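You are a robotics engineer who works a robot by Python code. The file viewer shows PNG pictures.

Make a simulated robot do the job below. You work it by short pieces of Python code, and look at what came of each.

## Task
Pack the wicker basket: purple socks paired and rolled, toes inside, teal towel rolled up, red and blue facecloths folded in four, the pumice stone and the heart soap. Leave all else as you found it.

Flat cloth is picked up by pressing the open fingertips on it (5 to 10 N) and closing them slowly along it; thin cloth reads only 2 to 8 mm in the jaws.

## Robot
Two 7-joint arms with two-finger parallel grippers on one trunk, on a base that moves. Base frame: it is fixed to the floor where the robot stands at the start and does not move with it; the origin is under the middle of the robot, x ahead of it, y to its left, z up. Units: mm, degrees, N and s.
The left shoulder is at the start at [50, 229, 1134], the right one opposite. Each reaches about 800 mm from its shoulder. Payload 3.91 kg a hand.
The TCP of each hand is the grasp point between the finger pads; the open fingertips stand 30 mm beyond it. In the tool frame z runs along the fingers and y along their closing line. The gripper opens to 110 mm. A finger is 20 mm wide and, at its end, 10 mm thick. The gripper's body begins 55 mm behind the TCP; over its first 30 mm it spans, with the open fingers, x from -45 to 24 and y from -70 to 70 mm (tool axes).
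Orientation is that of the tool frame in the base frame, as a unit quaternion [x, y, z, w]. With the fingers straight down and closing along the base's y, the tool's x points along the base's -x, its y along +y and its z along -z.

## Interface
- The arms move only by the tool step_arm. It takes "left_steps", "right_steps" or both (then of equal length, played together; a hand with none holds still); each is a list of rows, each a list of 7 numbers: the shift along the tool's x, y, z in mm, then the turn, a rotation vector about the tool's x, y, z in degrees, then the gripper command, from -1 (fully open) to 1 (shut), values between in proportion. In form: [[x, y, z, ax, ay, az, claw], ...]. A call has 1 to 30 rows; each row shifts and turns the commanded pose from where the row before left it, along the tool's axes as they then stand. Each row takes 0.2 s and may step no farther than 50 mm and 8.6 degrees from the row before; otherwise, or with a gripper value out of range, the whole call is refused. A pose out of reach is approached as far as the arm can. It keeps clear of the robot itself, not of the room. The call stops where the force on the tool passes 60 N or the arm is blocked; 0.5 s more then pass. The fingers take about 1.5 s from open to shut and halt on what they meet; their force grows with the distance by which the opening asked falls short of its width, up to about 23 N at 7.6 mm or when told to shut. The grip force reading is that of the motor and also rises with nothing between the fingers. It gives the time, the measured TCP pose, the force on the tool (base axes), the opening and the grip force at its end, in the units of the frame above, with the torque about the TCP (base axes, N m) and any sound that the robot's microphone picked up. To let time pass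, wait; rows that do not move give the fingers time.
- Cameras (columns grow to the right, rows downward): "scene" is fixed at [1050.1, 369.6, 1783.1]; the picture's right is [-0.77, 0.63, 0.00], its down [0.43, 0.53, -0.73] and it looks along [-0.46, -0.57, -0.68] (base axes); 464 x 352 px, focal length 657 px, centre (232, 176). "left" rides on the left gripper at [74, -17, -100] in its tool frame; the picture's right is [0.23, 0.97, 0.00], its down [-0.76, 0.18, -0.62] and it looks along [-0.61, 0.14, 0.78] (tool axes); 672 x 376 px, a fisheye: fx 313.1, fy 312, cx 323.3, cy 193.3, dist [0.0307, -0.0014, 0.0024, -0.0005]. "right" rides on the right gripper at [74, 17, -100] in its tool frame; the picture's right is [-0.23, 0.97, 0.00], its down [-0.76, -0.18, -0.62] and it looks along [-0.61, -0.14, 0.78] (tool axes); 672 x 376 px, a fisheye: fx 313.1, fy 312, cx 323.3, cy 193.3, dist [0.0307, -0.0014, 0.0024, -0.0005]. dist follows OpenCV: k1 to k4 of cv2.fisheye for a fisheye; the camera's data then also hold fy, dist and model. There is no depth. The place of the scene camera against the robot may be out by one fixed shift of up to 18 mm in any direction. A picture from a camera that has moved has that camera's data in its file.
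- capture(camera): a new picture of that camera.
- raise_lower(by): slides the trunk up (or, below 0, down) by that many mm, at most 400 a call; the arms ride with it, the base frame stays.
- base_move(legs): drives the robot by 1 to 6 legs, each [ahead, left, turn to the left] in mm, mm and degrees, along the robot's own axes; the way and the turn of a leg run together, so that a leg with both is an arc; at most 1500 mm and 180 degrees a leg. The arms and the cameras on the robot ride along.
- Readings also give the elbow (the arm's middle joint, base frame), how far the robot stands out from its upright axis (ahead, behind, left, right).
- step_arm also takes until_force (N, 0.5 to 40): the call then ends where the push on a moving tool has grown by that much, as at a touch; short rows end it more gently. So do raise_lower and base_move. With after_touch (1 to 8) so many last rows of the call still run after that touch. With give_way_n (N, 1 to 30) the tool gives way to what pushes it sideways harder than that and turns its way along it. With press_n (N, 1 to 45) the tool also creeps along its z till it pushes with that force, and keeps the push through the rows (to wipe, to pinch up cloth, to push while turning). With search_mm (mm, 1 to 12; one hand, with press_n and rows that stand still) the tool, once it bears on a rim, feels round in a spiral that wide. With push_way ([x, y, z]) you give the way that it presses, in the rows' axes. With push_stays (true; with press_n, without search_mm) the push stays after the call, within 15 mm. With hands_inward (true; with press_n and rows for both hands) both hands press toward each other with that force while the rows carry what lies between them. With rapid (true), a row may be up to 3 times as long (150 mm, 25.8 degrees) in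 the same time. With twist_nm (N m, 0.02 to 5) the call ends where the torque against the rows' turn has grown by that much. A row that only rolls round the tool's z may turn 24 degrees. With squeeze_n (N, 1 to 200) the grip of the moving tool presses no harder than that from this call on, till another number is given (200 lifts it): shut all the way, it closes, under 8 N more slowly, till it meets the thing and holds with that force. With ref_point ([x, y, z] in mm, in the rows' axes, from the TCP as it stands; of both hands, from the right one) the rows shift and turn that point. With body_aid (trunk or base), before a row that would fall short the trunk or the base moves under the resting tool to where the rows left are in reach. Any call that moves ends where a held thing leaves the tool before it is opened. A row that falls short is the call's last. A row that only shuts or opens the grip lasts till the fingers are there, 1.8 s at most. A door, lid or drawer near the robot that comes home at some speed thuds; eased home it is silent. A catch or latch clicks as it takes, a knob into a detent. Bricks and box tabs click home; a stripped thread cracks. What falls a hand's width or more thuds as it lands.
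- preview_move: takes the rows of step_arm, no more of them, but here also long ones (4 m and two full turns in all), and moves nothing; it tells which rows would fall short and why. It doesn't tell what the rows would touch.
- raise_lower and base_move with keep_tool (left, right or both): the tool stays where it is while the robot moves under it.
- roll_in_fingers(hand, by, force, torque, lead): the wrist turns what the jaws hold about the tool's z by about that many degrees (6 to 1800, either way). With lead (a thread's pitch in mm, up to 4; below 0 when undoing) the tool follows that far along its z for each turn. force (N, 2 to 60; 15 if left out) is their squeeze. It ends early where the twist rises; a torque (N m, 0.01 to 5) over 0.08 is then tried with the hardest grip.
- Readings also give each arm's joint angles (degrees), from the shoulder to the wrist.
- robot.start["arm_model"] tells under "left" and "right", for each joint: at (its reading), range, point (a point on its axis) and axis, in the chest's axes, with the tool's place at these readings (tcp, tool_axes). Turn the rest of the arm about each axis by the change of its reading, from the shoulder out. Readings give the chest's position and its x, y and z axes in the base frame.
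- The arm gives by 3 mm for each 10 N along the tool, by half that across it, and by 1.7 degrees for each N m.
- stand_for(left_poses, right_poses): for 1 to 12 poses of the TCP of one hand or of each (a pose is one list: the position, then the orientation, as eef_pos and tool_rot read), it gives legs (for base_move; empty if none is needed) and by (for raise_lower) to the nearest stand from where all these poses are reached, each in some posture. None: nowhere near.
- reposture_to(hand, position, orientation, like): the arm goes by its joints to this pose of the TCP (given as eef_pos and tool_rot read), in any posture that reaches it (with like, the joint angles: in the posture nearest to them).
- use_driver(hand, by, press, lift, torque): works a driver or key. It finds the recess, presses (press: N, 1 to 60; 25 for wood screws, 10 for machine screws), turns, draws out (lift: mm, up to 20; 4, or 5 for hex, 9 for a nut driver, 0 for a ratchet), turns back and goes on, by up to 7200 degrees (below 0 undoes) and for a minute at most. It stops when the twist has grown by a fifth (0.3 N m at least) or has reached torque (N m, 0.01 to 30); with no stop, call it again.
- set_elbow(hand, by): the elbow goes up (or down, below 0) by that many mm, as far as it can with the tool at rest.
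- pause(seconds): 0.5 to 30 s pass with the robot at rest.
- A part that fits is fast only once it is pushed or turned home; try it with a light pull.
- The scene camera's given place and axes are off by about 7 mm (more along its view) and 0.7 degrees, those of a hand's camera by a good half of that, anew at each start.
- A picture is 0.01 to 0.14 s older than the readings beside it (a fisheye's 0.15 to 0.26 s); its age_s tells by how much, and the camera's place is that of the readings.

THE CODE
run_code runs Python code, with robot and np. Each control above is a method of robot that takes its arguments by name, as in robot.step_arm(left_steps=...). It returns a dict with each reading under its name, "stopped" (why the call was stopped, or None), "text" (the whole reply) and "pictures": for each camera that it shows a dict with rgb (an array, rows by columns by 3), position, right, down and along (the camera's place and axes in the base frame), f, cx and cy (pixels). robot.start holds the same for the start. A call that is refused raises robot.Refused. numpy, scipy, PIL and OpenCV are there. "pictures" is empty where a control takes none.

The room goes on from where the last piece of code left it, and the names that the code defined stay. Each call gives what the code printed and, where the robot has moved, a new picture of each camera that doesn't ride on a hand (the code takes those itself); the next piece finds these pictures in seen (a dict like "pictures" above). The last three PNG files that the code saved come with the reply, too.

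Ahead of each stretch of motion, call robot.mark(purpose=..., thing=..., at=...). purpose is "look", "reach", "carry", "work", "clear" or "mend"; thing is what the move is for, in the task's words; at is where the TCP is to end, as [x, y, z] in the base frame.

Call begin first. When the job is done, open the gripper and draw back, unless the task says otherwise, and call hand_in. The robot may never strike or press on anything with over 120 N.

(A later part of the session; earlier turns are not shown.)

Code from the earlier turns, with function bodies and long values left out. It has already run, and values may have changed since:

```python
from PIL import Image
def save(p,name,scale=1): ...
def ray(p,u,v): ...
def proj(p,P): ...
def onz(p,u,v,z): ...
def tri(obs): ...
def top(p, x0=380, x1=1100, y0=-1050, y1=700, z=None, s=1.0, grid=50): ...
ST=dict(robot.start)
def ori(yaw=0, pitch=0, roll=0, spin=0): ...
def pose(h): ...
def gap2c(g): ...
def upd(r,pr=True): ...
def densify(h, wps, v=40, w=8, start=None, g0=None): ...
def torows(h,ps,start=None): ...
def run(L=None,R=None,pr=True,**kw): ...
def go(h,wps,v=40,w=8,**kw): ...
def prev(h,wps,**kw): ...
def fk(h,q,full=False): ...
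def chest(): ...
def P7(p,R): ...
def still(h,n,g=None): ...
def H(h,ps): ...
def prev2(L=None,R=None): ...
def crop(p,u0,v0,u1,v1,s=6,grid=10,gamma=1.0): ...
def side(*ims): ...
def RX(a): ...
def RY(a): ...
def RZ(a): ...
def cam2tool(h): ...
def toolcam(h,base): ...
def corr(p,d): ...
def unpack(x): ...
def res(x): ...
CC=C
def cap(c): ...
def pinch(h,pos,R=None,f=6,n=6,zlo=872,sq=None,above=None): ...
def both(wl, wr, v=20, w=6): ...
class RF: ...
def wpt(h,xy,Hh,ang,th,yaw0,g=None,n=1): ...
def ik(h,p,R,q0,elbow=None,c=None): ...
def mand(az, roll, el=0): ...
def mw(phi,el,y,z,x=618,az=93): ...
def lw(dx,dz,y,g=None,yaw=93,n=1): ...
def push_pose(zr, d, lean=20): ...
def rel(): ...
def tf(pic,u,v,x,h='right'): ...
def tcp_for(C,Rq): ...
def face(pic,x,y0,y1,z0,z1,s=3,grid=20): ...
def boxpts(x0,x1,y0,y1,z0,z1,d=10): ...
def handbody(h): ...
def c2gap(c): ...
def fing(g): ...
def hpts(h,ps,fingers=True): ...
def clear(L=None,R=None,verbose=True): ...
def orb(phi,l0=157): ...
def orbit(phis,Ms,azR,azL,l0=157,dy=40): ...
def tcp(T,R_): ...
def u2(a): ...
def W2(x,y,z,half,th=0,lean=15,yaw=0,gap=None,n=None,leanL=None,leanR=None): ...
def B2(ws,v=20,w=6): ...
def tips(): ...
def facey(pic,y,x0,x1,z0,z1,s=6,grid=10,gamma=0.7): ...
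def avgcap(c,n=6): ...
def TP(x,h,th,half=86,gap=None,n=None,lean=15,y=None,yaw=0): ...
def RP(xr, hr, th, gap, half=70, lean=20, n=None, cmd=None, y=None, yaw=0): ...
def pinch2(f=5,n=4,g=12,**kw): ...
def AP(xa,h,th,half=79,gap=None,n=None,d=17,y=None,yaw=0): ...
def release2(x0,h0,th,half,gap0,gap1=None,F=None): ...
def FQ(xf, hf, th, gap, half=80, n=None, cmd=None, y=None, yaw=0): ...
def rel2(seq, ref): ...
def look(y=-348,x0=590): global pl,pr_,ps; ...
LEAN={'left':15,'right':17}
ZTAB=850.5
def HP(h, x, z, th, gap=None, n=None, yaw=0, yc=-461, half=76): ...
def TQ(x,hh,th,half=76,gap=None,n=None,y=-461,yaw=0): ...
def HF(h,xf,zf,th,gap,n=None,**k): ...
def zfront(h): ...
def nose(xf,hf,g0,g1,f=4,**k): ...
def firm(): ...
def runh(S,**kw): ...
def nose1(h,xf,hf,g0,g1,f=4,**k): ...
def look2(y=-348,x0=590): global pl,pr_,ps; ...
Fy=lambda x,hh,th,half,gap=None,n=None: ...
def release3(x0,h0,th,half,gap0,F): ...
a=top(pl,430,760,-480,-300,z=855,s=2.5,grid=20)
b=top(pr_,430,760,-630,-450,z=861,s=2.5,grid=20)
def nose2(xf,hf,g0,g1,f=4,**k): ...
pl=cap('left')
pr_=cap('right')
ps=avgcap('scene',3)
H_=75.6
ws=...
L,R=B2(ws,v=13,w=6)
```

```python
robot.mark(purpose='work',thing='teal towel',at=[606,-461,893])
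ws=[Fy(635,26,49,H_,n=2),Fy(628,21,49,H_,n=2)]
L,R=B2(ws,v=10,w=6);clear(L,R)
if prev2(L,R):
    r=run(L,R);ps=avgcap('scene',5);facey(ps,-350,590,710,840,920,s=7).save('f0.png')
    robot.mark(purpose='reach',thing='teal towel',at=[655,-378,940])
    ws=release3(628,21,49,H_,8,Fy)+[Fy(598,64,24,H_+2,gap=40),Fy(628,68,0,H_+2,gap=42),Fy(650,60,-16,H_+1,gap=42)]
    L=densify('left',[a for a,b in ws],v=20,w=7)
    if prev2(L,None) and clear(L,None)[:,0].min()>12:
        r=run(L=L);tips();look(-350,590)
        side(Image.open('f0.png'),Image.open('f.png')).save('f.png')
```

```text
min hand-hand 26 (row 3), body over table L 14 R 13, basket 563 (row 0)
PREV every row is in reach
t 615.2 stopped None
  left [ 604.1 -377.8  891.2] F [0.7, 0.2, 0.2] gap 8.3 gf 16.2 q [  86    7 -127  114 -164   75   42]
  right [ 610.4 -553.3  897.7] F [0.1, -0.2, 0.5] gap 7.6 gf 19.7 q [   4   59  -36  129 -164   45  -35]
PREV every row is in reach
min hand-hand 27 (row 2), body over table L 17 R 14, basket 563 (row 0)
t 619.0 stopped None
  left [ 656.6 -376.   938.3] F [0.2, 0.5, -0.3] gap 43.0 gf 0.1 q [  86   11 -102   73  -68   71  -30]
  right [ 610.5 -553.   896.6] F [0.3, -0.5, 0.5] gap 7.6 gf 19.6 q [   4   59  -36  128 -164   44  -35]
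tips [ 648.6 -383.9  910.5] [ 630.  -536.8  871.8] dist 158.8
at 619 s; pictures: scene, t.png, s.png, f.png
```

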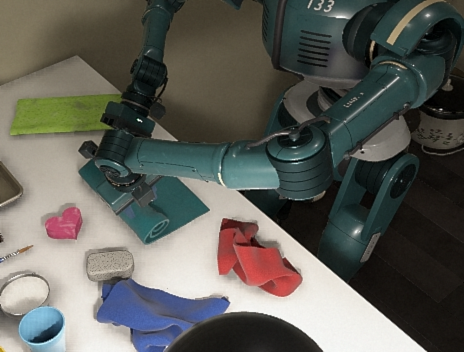

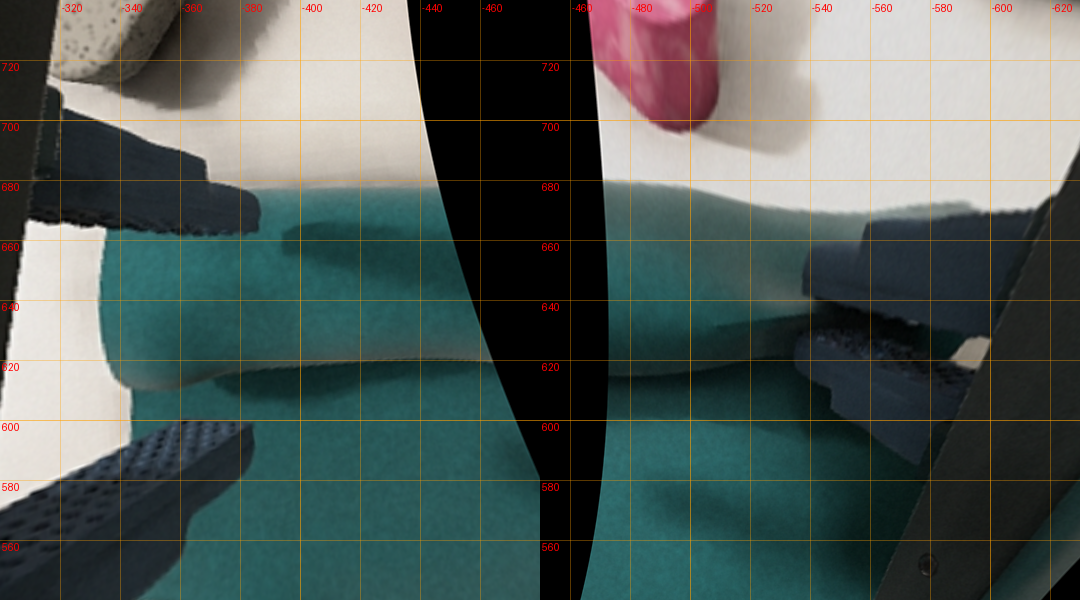

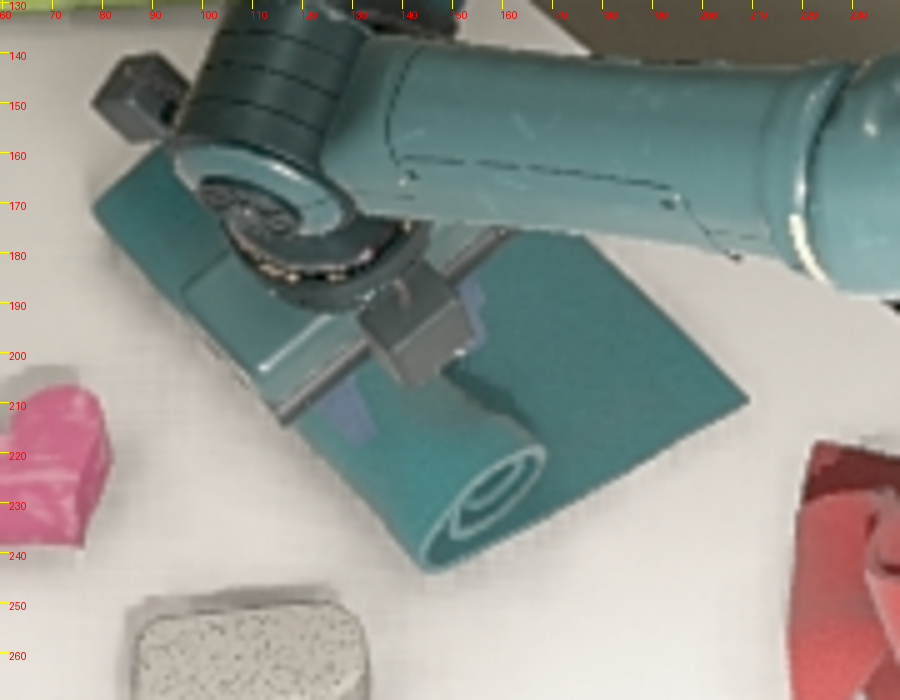

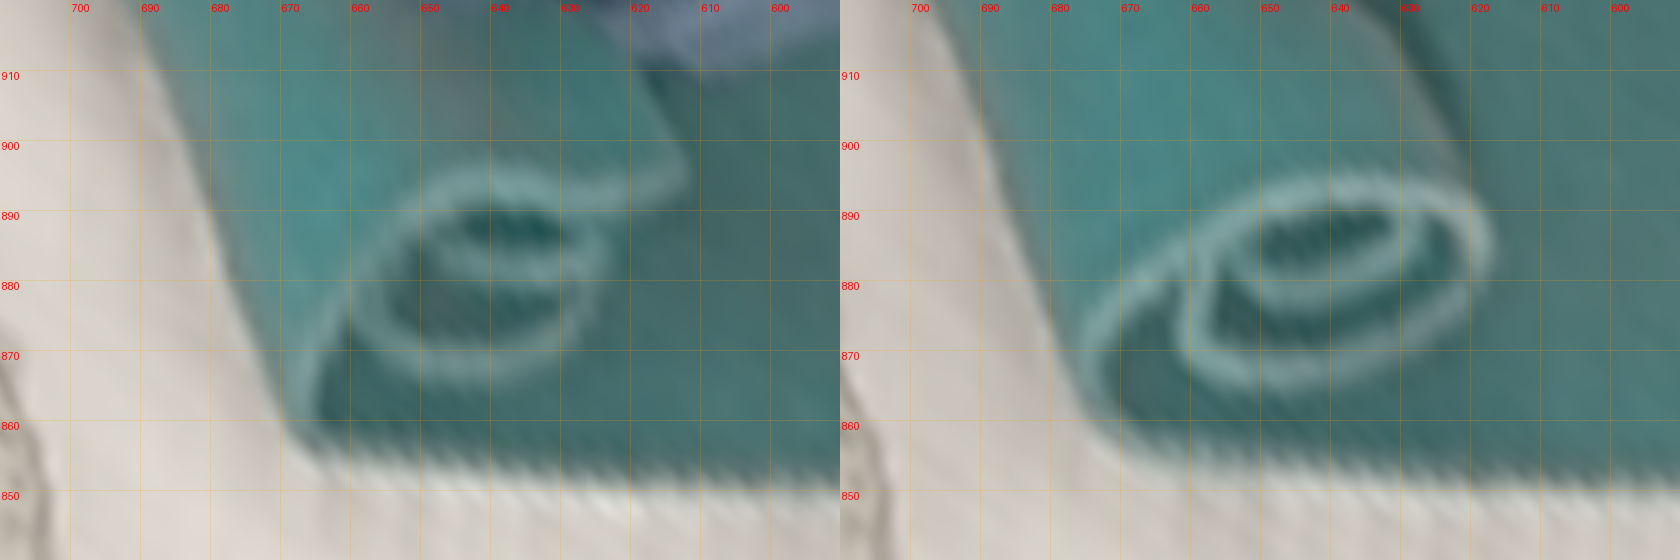

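```python
robot.mark(purpose='reach',thing='teal towel',at=[662,-378,893])
r=nose1('left',641,16,43,26,yaw=1,half=77);tips()
robot.mark(purpose='reach',thing='teal towel',at=[668,-552,940])
ws=release3(628,21,49,H_,8,Fy)+[Fy(598,64,24,H_+3,gap=40),Fy(628,68,0,H_+3,gap=42),Fy(656,58,-17,H_+1,gap=43)]
R=densify('right',[b for a,b in ws],v=20,w=7)
if ST['left_finger_gap']>3 and prev2(None,R):
    o=clear(None,R)
    if o[:,0].min()>10:
        r=run(R=R);tips();look(-350,590)
```

```text
min hand-hand 114 (row 0), body over table L 61 R 12, basket 573 (row 3)
left front height 16.6 offset [-0.2 -0.5 -0.5] [-0.5, 0.5, 2.7]
t 623.3 stopped None
  left [ 662.9 -377.   890.5] F [0.1, 0.3, 3.1] gap 14.5 gf 21.9 q [  79    6 -101   59  -65   75  -39]
  right [ 610.4 -552.9  896.7] F [0.4, 0.2, 0.6] gap 7.6 gf 19.4 q [   4   59  -36  128 -164   44  -35]
tips [ 651.6 -385.1  863.9] [ 629.9 -536.7  871.9] dist 153.3
PREV every row is in reach
min hand-hand 40 (row 16), body over table L 50 R 15, basket 571 (row 0)
t 627.2 stopped None
  left [ 662.9 -377.   890.6] F [0.2, 0.9, 2.7] gap 14.5 gf 21.6 q [  79    6 -101   59  -64   75  -39]
  right [ 667.8 -553.6  942.7] F [-0.1, 0.5, -0.1] gap 43.2 gf 0.1 q [ 55  38 -52  82 -95 104 -51]
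tips [ 651.6 -385.1  864. ] [ 657.2 -537.9  909.3] dist 159.5
at 627 s; pictures: scene, t.png, s.png, f.png
```

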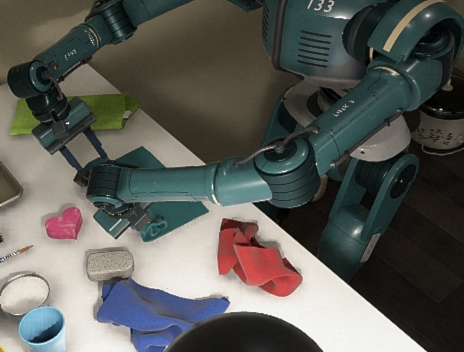

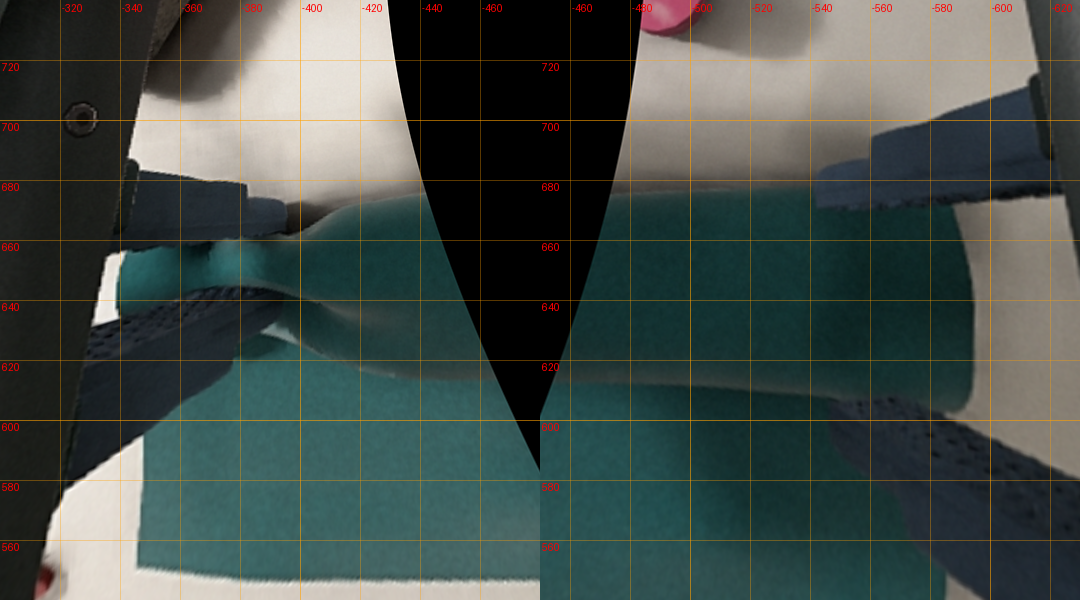

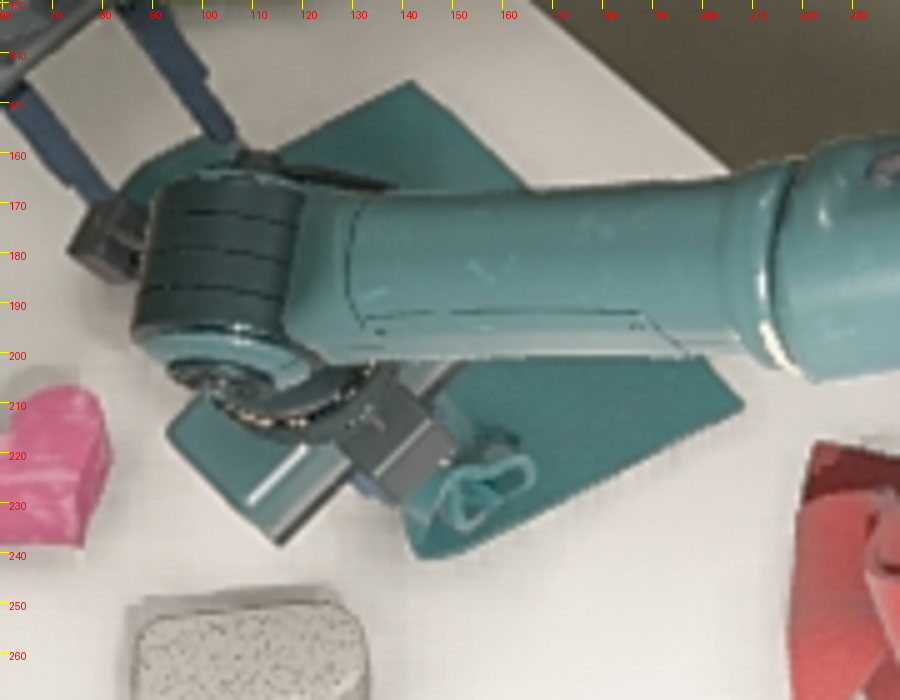

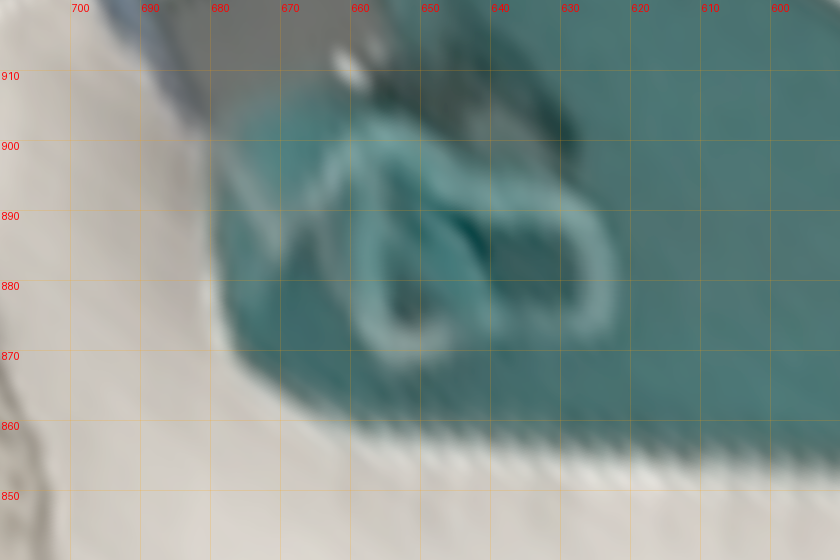

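```python
robot.mark(purpose='reach',thing='teal towel',at=[662,-552,897])
r=nose1('right',638,15,44,26,yaw=1,half=77);tips()
if min(ST['left_finger_gap'],ST['right_finger_gap'])>5:
    robot.mark(purpose='work',thing='teal towel',at=[610,-461,902])
    o=tips();H_=np.linalg.norm(o['left']-o['right'])/2+0.6
    ws=[TQ(655,32,-15,H_-.4,n=2),TQ(672,48,-8,H_),TQ(682,58,0,H_),TQ(673,62,18,H_),TQ(660,58,35,H_),TQ(645,46,47,H_),TQ(632,33,49,H_)]
    L,R=B2(ws,v=13,w=6);print(len(L))
    if prev2(L,R):
        clear(L,R);r=run(L,R);tips();look2(-350,580)
```

```text
min hand-hand 29 (row 3), body over table L 50 R 60, basket 571 (row 0)
right front height 15.7 offset [-0.4 -0.1 -0.2] [0.1, 0.3, 2.0]
t 631.4 stopped None
  left [ 662.8 -376.8  890.6] F [0.4, 0.3, 3.0] gap 14.5 gf 22.0 q [  79    6 -101   59  -65   75  -39]
  right [ 664.4 -552.2  897.8] F [0.3, 1.6, 6.7] gap 11.5 gf 21.3 q [ 53  35 -54  74 -95 103 -55]
tips [ 651.6 -385.   864. ] [ 651.3 -536.5  865.3] dist 151.5
tips [ 651.6 -385.   864. ] [ 651.3 -536.5  865.3] dist 151.5
16
PREV every row is in reach
min hand-hand 27 (row 1), body over table L 26 R 25, basket 561 (row 15)
t 635.2 stopped None
  left [ 609.  -376.8  903. ] F [0.5, 0.3, -0.4] gap 13.1 gf 19.0 q [  86   10 -124  116 -164   74   37]
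  right [ 611.6 -553.8  905.6] F [0.2, -0.5, 0.9] gap 8.5 gf 23.5 q [   4   58  -34  130 -163   47  -36]
tips [ 630.7 -384.7  883.9] [ 631.3 -538.1  880.8] dist 153.5
at 635 s; pictures: scene, b.png, s.png, f.png
```

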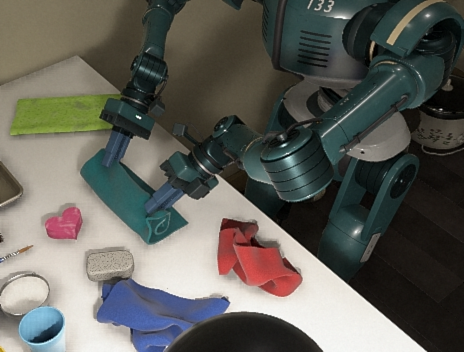

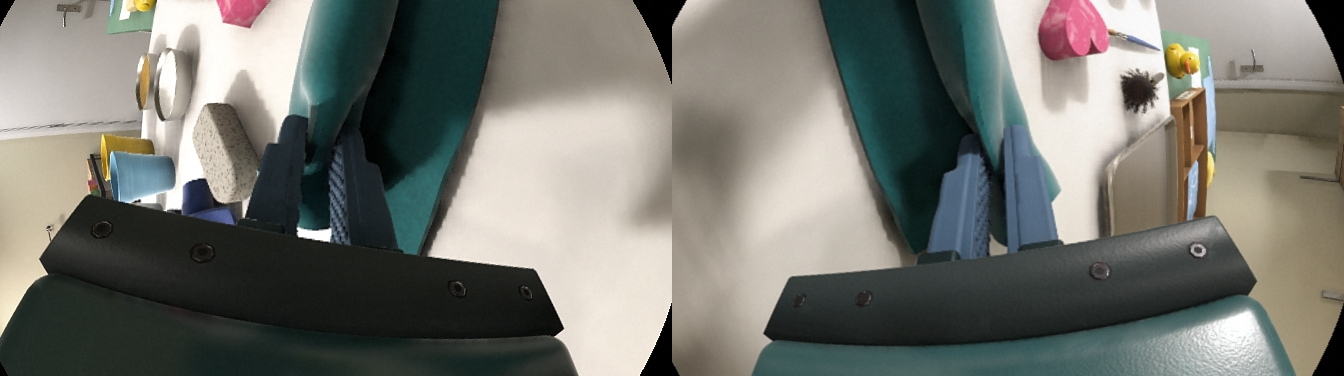

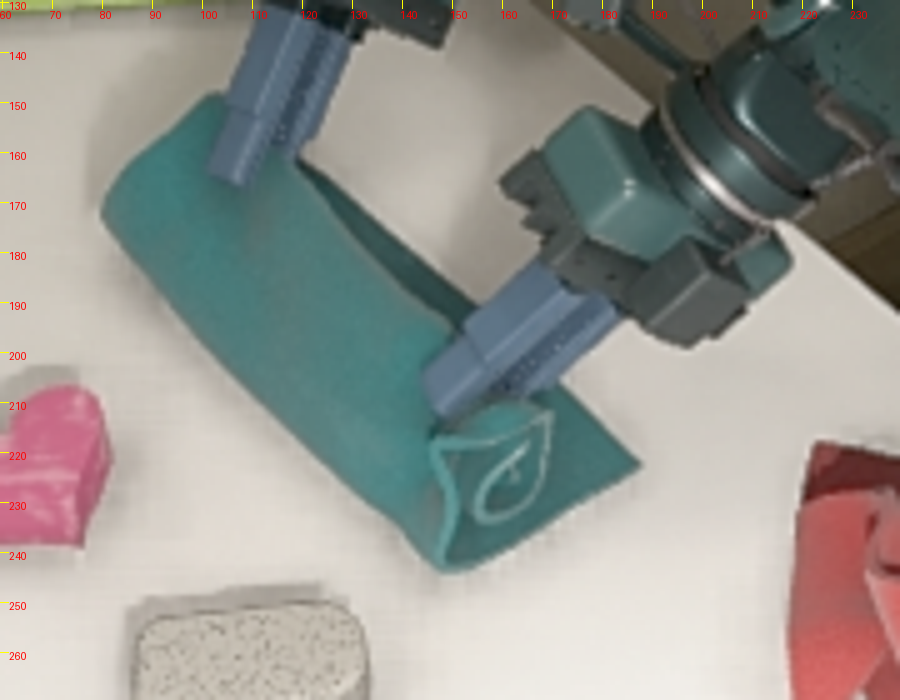

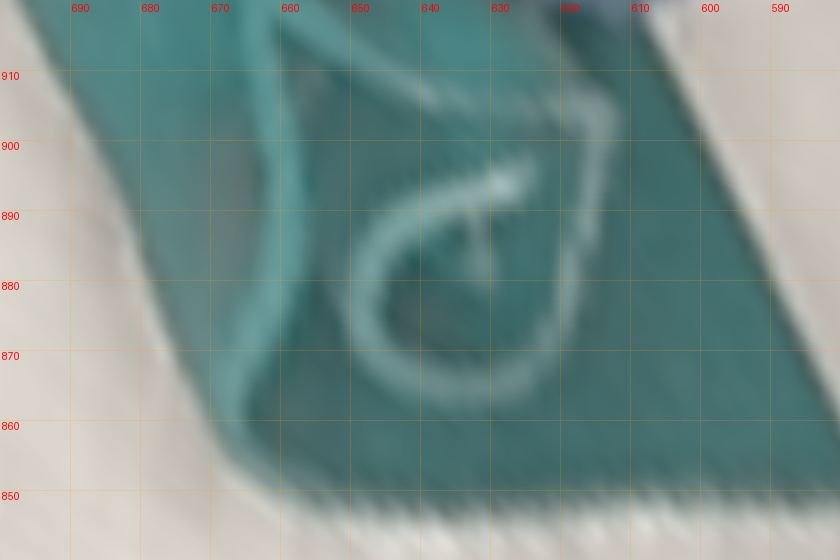

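```python
Fz=lambda x,hh,th,half,gap=None,n=None:TQ(x,hh,th,half,gap=gap,n=n,yaw=0)
robot.mark(purpose='work',thing='teal towel',at=[592,-461,895])
ws=[Fz(622,27,49,H_,n=2),Fz(614,23,49,H_,n=2)]
L,R=B2(ws,v=10,w=6);clear(L,R)
if prev2(L,R):
    r=run(L,R);ps=avgcap('scene',5);facey(ps,-350,570,690,840,920,s=7).save('f0.png')
    robot.mark(purpose='reach',thing='teal towel',at=[625,-461,950])
    ws=release3(614,23,49,H_,12,Fz)+[Fz(588,70,22,H_,gap=55),Fz(625,72,-2,H_,gap=85)]
    L,R=B2(ws,v=20,w=7)
    if prev2(L,R) and clear(L,R)[:,0].min()>12:
        r=run(L,R);tips();look(-350,570)
        side(Image.open('f0.png'),Image.open('f.png')).save('f.png')
```

```text
min hand-hand 28 (row 1), body over table L 16 R 15, basket 560 (row 3)
PREV every row is in reach
t 636.6 stopped None
  left [ 592.9 -376.8  892.5] F [0.9, 0.2, 1.6] gap 13.1 gf 18.5 q [  88    5 -130  117 -164   76   45]
  right [ 594.8 -552.8  899.1] F [0.2, -0.5, 0.8] gap 8.5 gf 22.4 q [  -6   54  -26  132 -163   48  -41]
PREV every row is in reach
min hand-hand 28 (row 2), body over table L 18 R 17, basket 560 (row 0)
t 640.2 stopped None
  left [ 625.7 -377.1  952. ] F [0.3, 0.7, -0.4] gap 84.6 gf 0.2 q [  95   15 -110   94  -80   57  -14]
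  right [ 627.6 -553.5  957.7] F [0.0, 0.2, 0.0] gap 85.1 gf 0.0 q [  39   42  -34  107 -108  103  -46]
tips [ 624.7 -384.9  923. ] [ 624.5 -537.9  923. ] dist 153.0
at 640 s; pictures: scene, t.png, s.png, f.png
```

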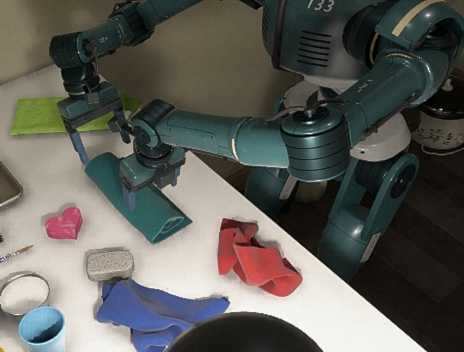

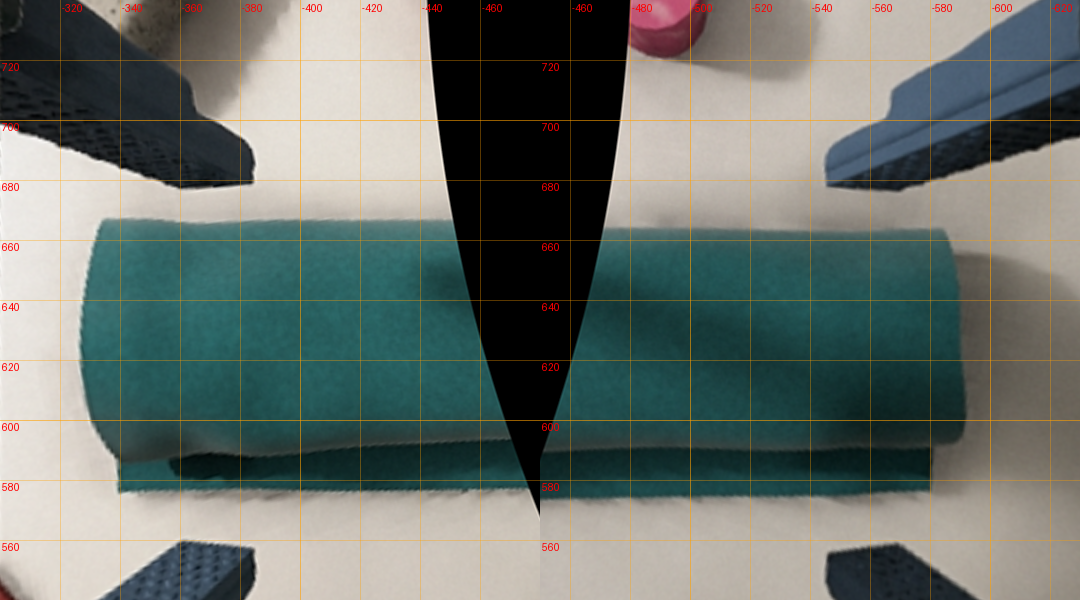

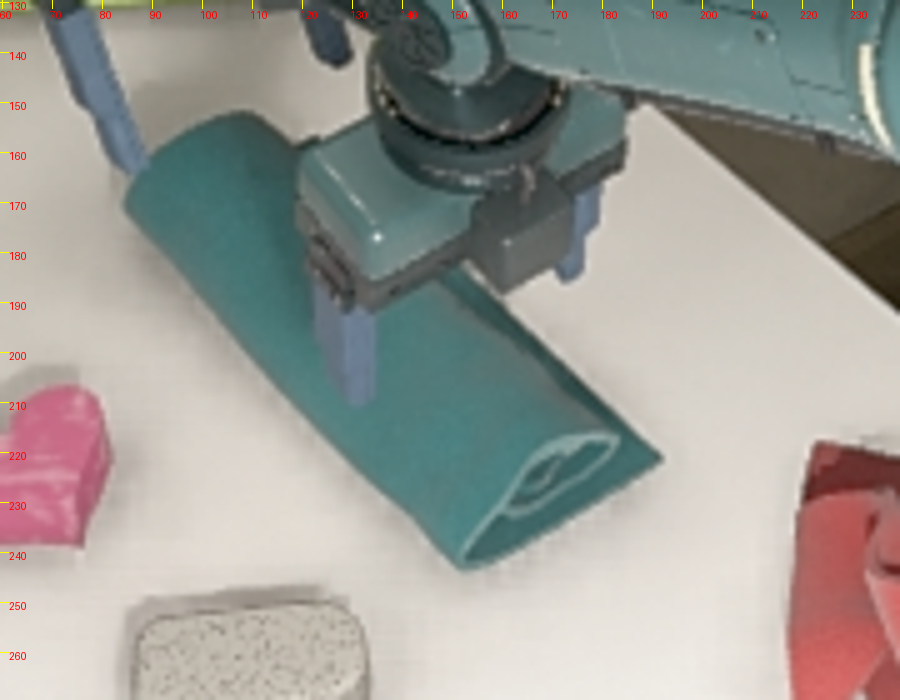

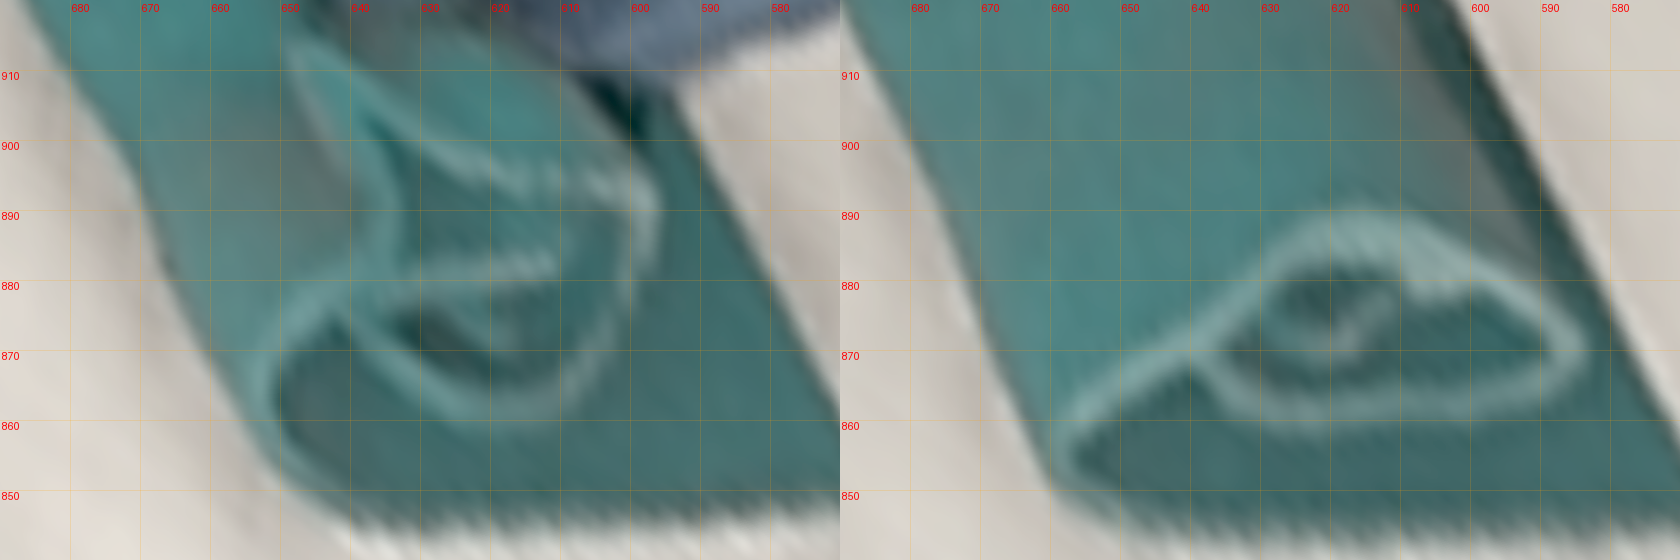

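```python
robot.mark(purpose='reach',thing='teal towel',at=[626,-458,888])
K=dict(yaw=-0.7,yc=-458,half=76)
w={h:HF(h,583,ZTAB+4,-1.8,86,5,**K) for h in LEAN}
L,R=both([w['left']],[w['right']],v=15,w=7);clear(L,R);r=run(L,R)
r=run(still('left',2),still('right',2),press_n=3)
print([round(zfront(h)-ZTAB,1) for h in LEAN])
L=still('left',8,42);R=still('right',8,42)
r=run(L,R,press_n=3);tips()
pl=cap('left'); pr_=cap('right'); ps=avgcap('scene',3)
side(Image.fromarray(pl['rgb']),Image.fromarray(pr_['rgb'])).save('b.png')
crop(ps,60,130,240,270,s=5,gamma=0.7).save('s.png');facey(ps,-350,570,690,840,920,s=7).save('f.png')
```

```text
min hand-hand 27 (row 4), body over table L 73 R 71, basket 572 (row 4)
t 642.3 stopped None
  left [ 628.4 -373.9  884.3] F [0.1, 0.5, -0.2] gap 84.9 gf 0.1 q [  88   13 -113   89  -85   53  -17]
  right [ 627.9 -549.3  891.5] F [-0.2, 0.0, -0.1] gap 85.1 gf 0.1 q [  33   41  -37  103 -113   94  -50]
t 643.0 stopped None
  left [ 627.9 -374.5  882.7] F [0.4, 0.8, 1.1] gap 84.6 gf 0.1 q [  88   13 -113   89  -85   52  -17]
  right [ 627.7 -549.4  889. ] F [0.0, 0.1, 0.3] gap 85.1 gf 0.2 q [  32   41  -37  103 -113   94  -50]
[np.float64(2.1), np.float64(2.1)]
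t 646.6 stopped None
  left [ 627.6 -374.3  882.9] F [0.0, 0.4, 4.1] gap 41.9 gf 1.3 q [  88   13 -113   89  -85   52  -17]
  right [ 627.2 -547.7  887.8] F [0.3, 0.2, 2.7] gap 40.9 gf 0.2 q [  32   41  -38  103 -113   93  -50]
tips [ 626.6 -382.   853.9] [ 624.6 -531.8  853.1] dist 149.9
at 647 s; pictures: scene, b.png, s.png, f.png
```

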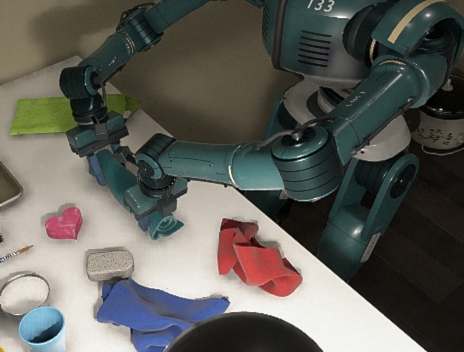

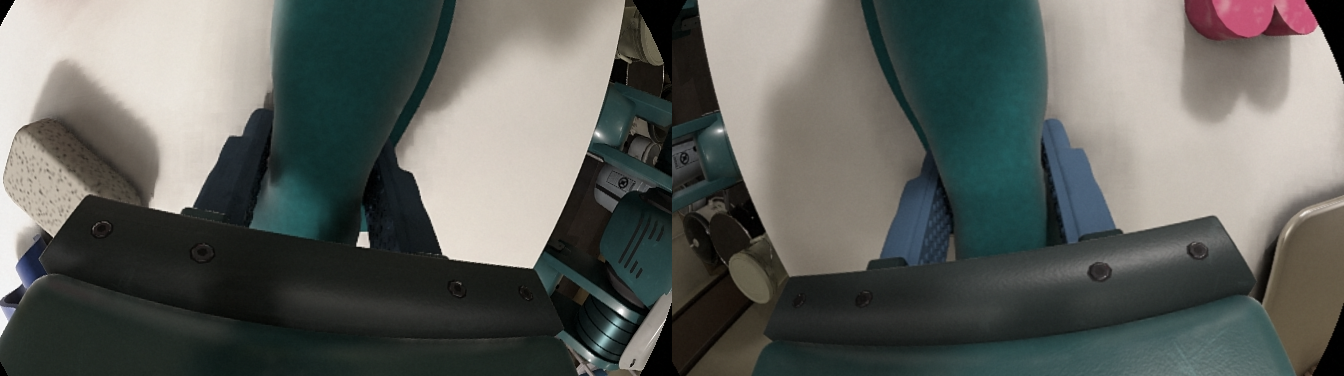

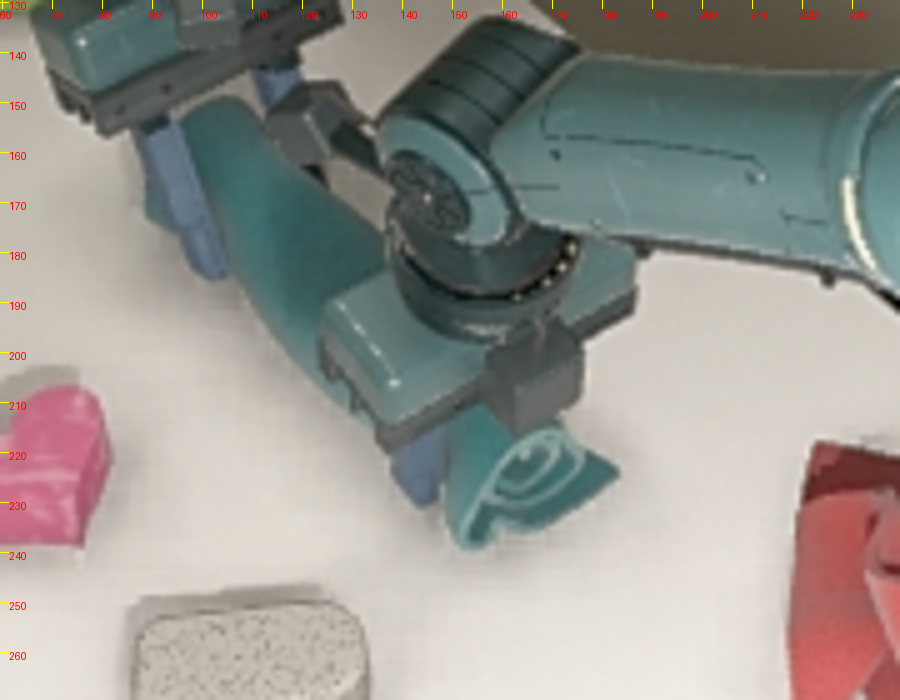

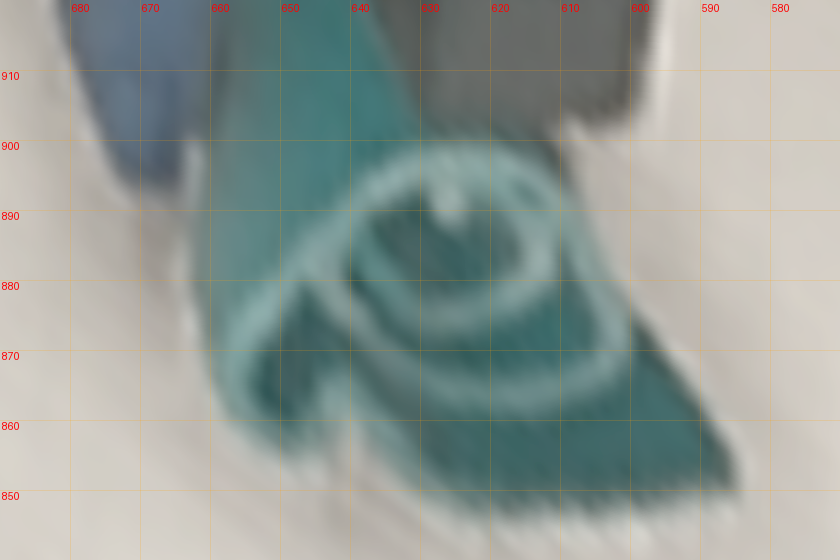

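```python
r=run(still('left',2,31),still('right',2,31),press_n=2,pr=False)
r=run([(*pose('left'),1.0)]*2,[(*pose('right'),1.0)]*2,squeeze_n=8);tips()
robot.mark(purpose='carry',thing='teal towel',at=[560,-400,1040])
L,R=B2([TQ(625,35,-2,75.3,y=-457,n=3),TQ(600,110,0,75.5,y=-440),TQ(545,160,0,75.5,y=-400)],v=22,w=6);clear(L,R)
if prev2(L,R):
    r=run(L,R);tips()
    pl=cap('left'); pr_=cap('right'); ps=avgcap('scene',3)
    save(pl,'l.png',1.5);save(pr_,'r.png',1.5);save(ps,'s.png',2)
```

```text
t 649.8 stopped None
  left [ 628.  -374.9  883.5] F [0.0, 0.7, 4.4] gap 23.0 gf 6.2 q [  88   14 -113   89  -85   52  -17]
  right [ 627.1 -547.8  888.1] F [0.4, 0.5, 2.1] gap 27.4 gf 6.8 q [  32   41  -37  103 -113   93  -50]
tips [ 626.9 -382.6  854.5] [ 624.5 -531.9  853.5] dist 149.3
min hand-hand 25 (row 0), body over table L 82 R 79, basket 556 (row 10)
PREV every row is in reach
t 652.5 stopped None
  left [ 545.3 -316.6 1039.7] F [0.4, -1.0, -0.8] gap 22.1 gf 6.0 q [ 108   30 -106  121  -79   62   -2]
  right [ 547.7 -491.4 1044. ] F [0.4, 1.9, -0.5] gap 26.0 gf 6.3 q [ 55  47 -46 128 -93 101 -18]
tips [ 545.4 -324.2 1010.7] [ 545.7 -475.8 1009.2] dist 151.6
at 653 s; pictures: scene, l.png, r.png, s.png
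```

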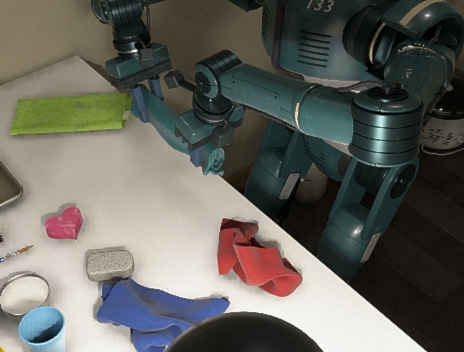

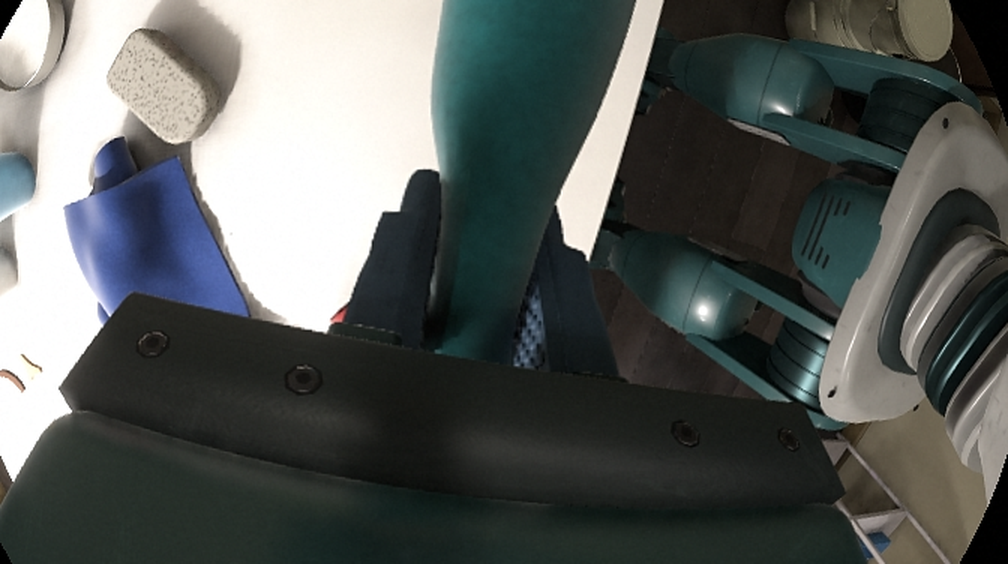

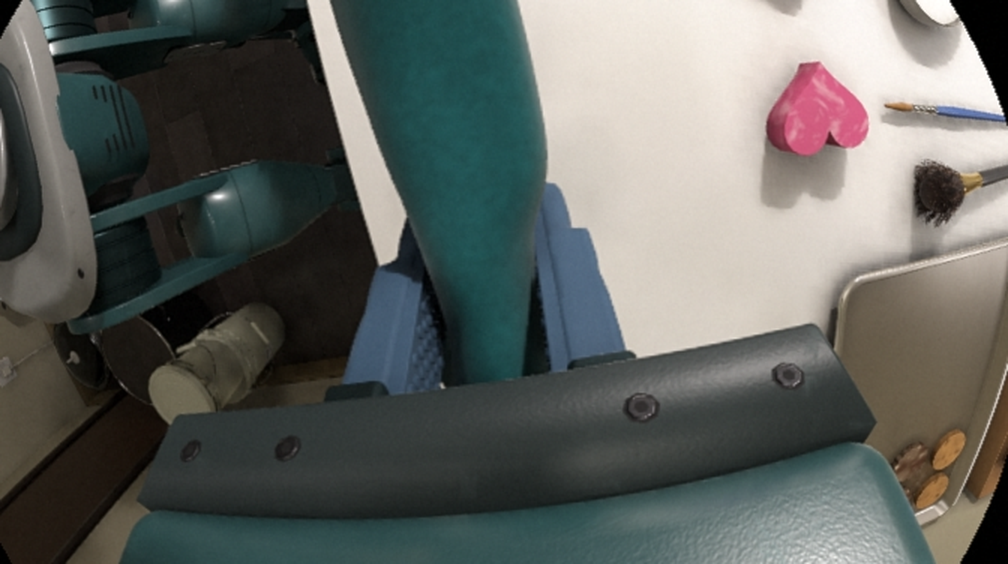

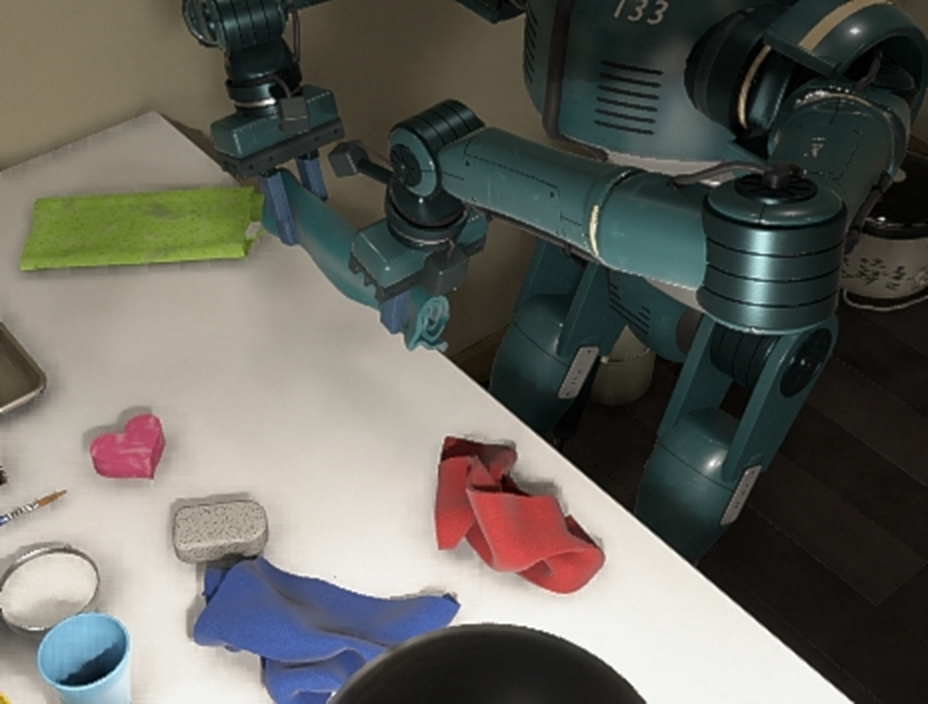

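```python
top(pl,-1200,900,-600,2000,z=0,s=0.4,grid=200).save('t.png')
print(list(robot.start['pictures'].keys()))
p0=corr(robot.start['pictures']['left'],CC['left']) if 'left' in robot.start['pictures'] else None
if p0 is not None: top(p0,-1200,900,-600,2000,z=0,s=0.4,grid=200).save('t2.png');save(p0,'l.png',1.5)
print(ST['stands out'])
```

```text
['scene', 'right', 'left']
[410.0, 300.0, 430.0, 520.0]
at 653 s; pictures: t.png, t2.png, l.png
```

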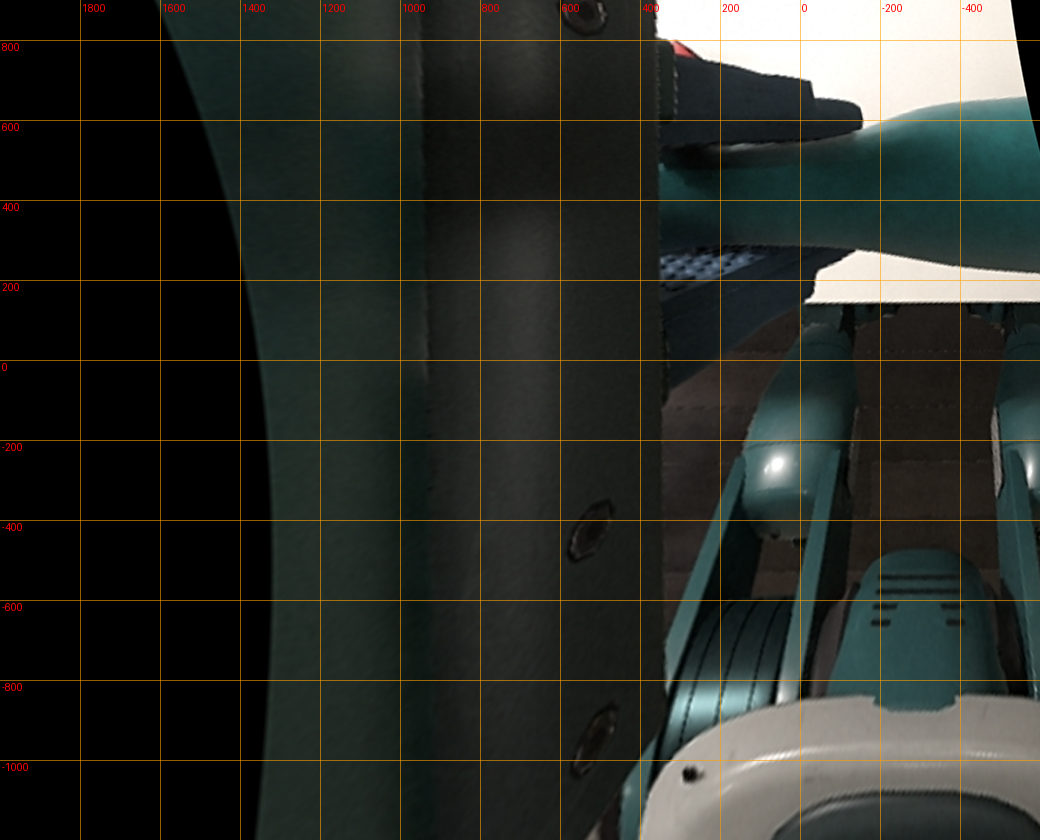

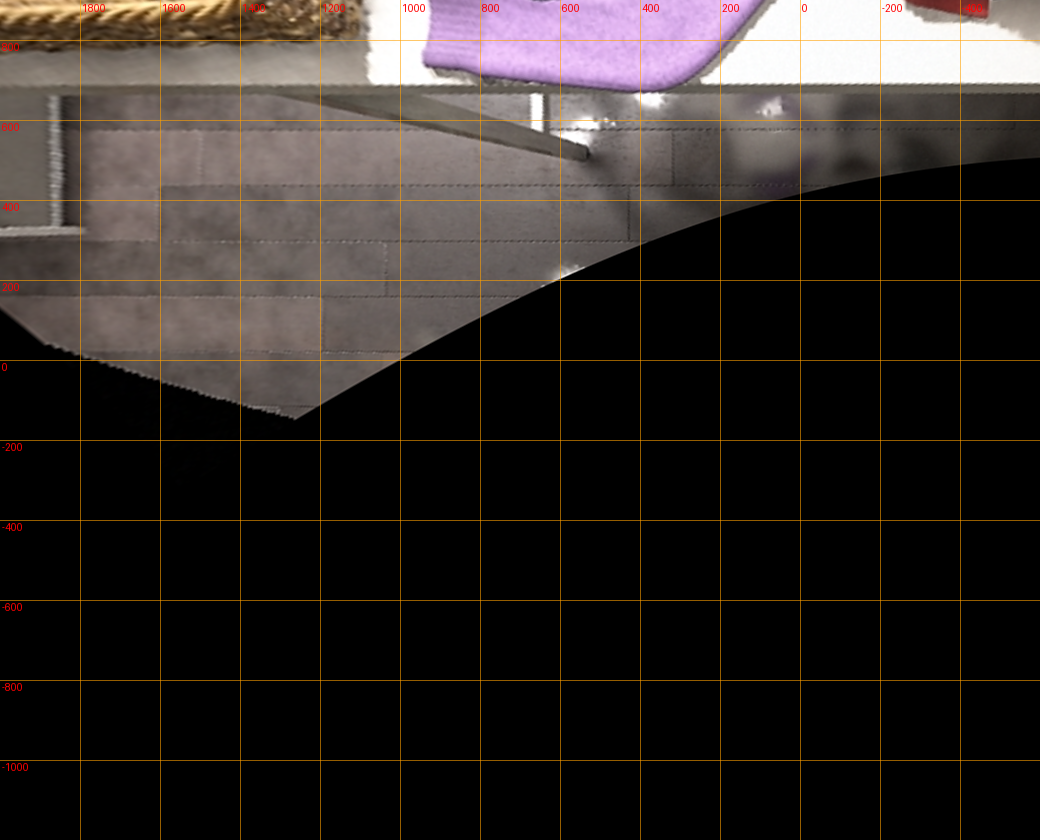

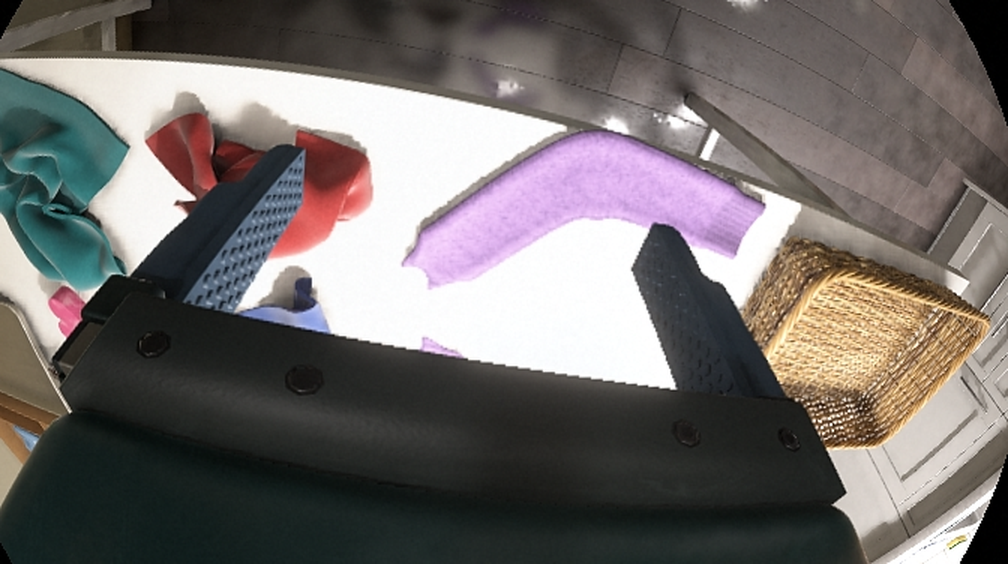

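```python
print(robot.start['stands out'], robot.start['left_eef_pos'],robot.start['right_eef_pos'])
print(robot.start['text'][:1500])
print(onz(p0,460,67,0),onz(p0,455,63,0))
# wheel position from the scene camera
ps=avgcap('scene',3);crop(ps,220,130,464,330,s=4,gamma=0.5).save('s.png')
```

```text
[460.0, 300.0, 320.0, 600.0] [417.6, -19.5, 1097.6] [320.6, -375.2, 1067.7]
t: 0.0
left_eef_pos: [417.6, -19.5, 1097.6]
left_tool_rot: [-0.001, 1.0, 0.001, 0.002]
left_force: [0.0, 0.0, 0.0]
left_ft_torque: [0.0, 0.0, 0.0]
left_finger_gap: 109.9
left_grip_force: 0.0
left_joint angles: [116.1, 10.6, -94.3, 87.3, -64.7, 92.0, -103.7]
left_elbow: [328.0, 267.1, 1269.0]
right_eef_pos: [320.6, -375.2, 1067.7]
right_tool_rot: [0.0, 1.0, 0.003, -0.004]
right_force: [0.0, 0.0, 0.0]
right_ft_torque: [0.0, 0.0, 0.0]
right_finger_gap: 109.9
right_grip_force: 0.1
right_joint angles: [153.5, 84.1, -131.1, 121.6, -72.9, 106.0, -142.4]
right_elbow: [82.9, -536.1, 1170.1]
trunk travel left (down, up): [-354.0, 149.0]
robot x, y, heading: [1.0, -1.0, -0.1]
stands out: [460.0, 300.0, 320.0, 600.0]
chest position: [-0.0, 0.2, 1134.0]
chest axes: [[1.0, 0.0, 0.0], [0.0, 1.0, 0.0], [0.0, 0.0, 1.0]]
[521.79417317 548.23278784   0.        ] [513.52237839 521.03875284   0.        ]
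at 653 s; pictures: s.png
```

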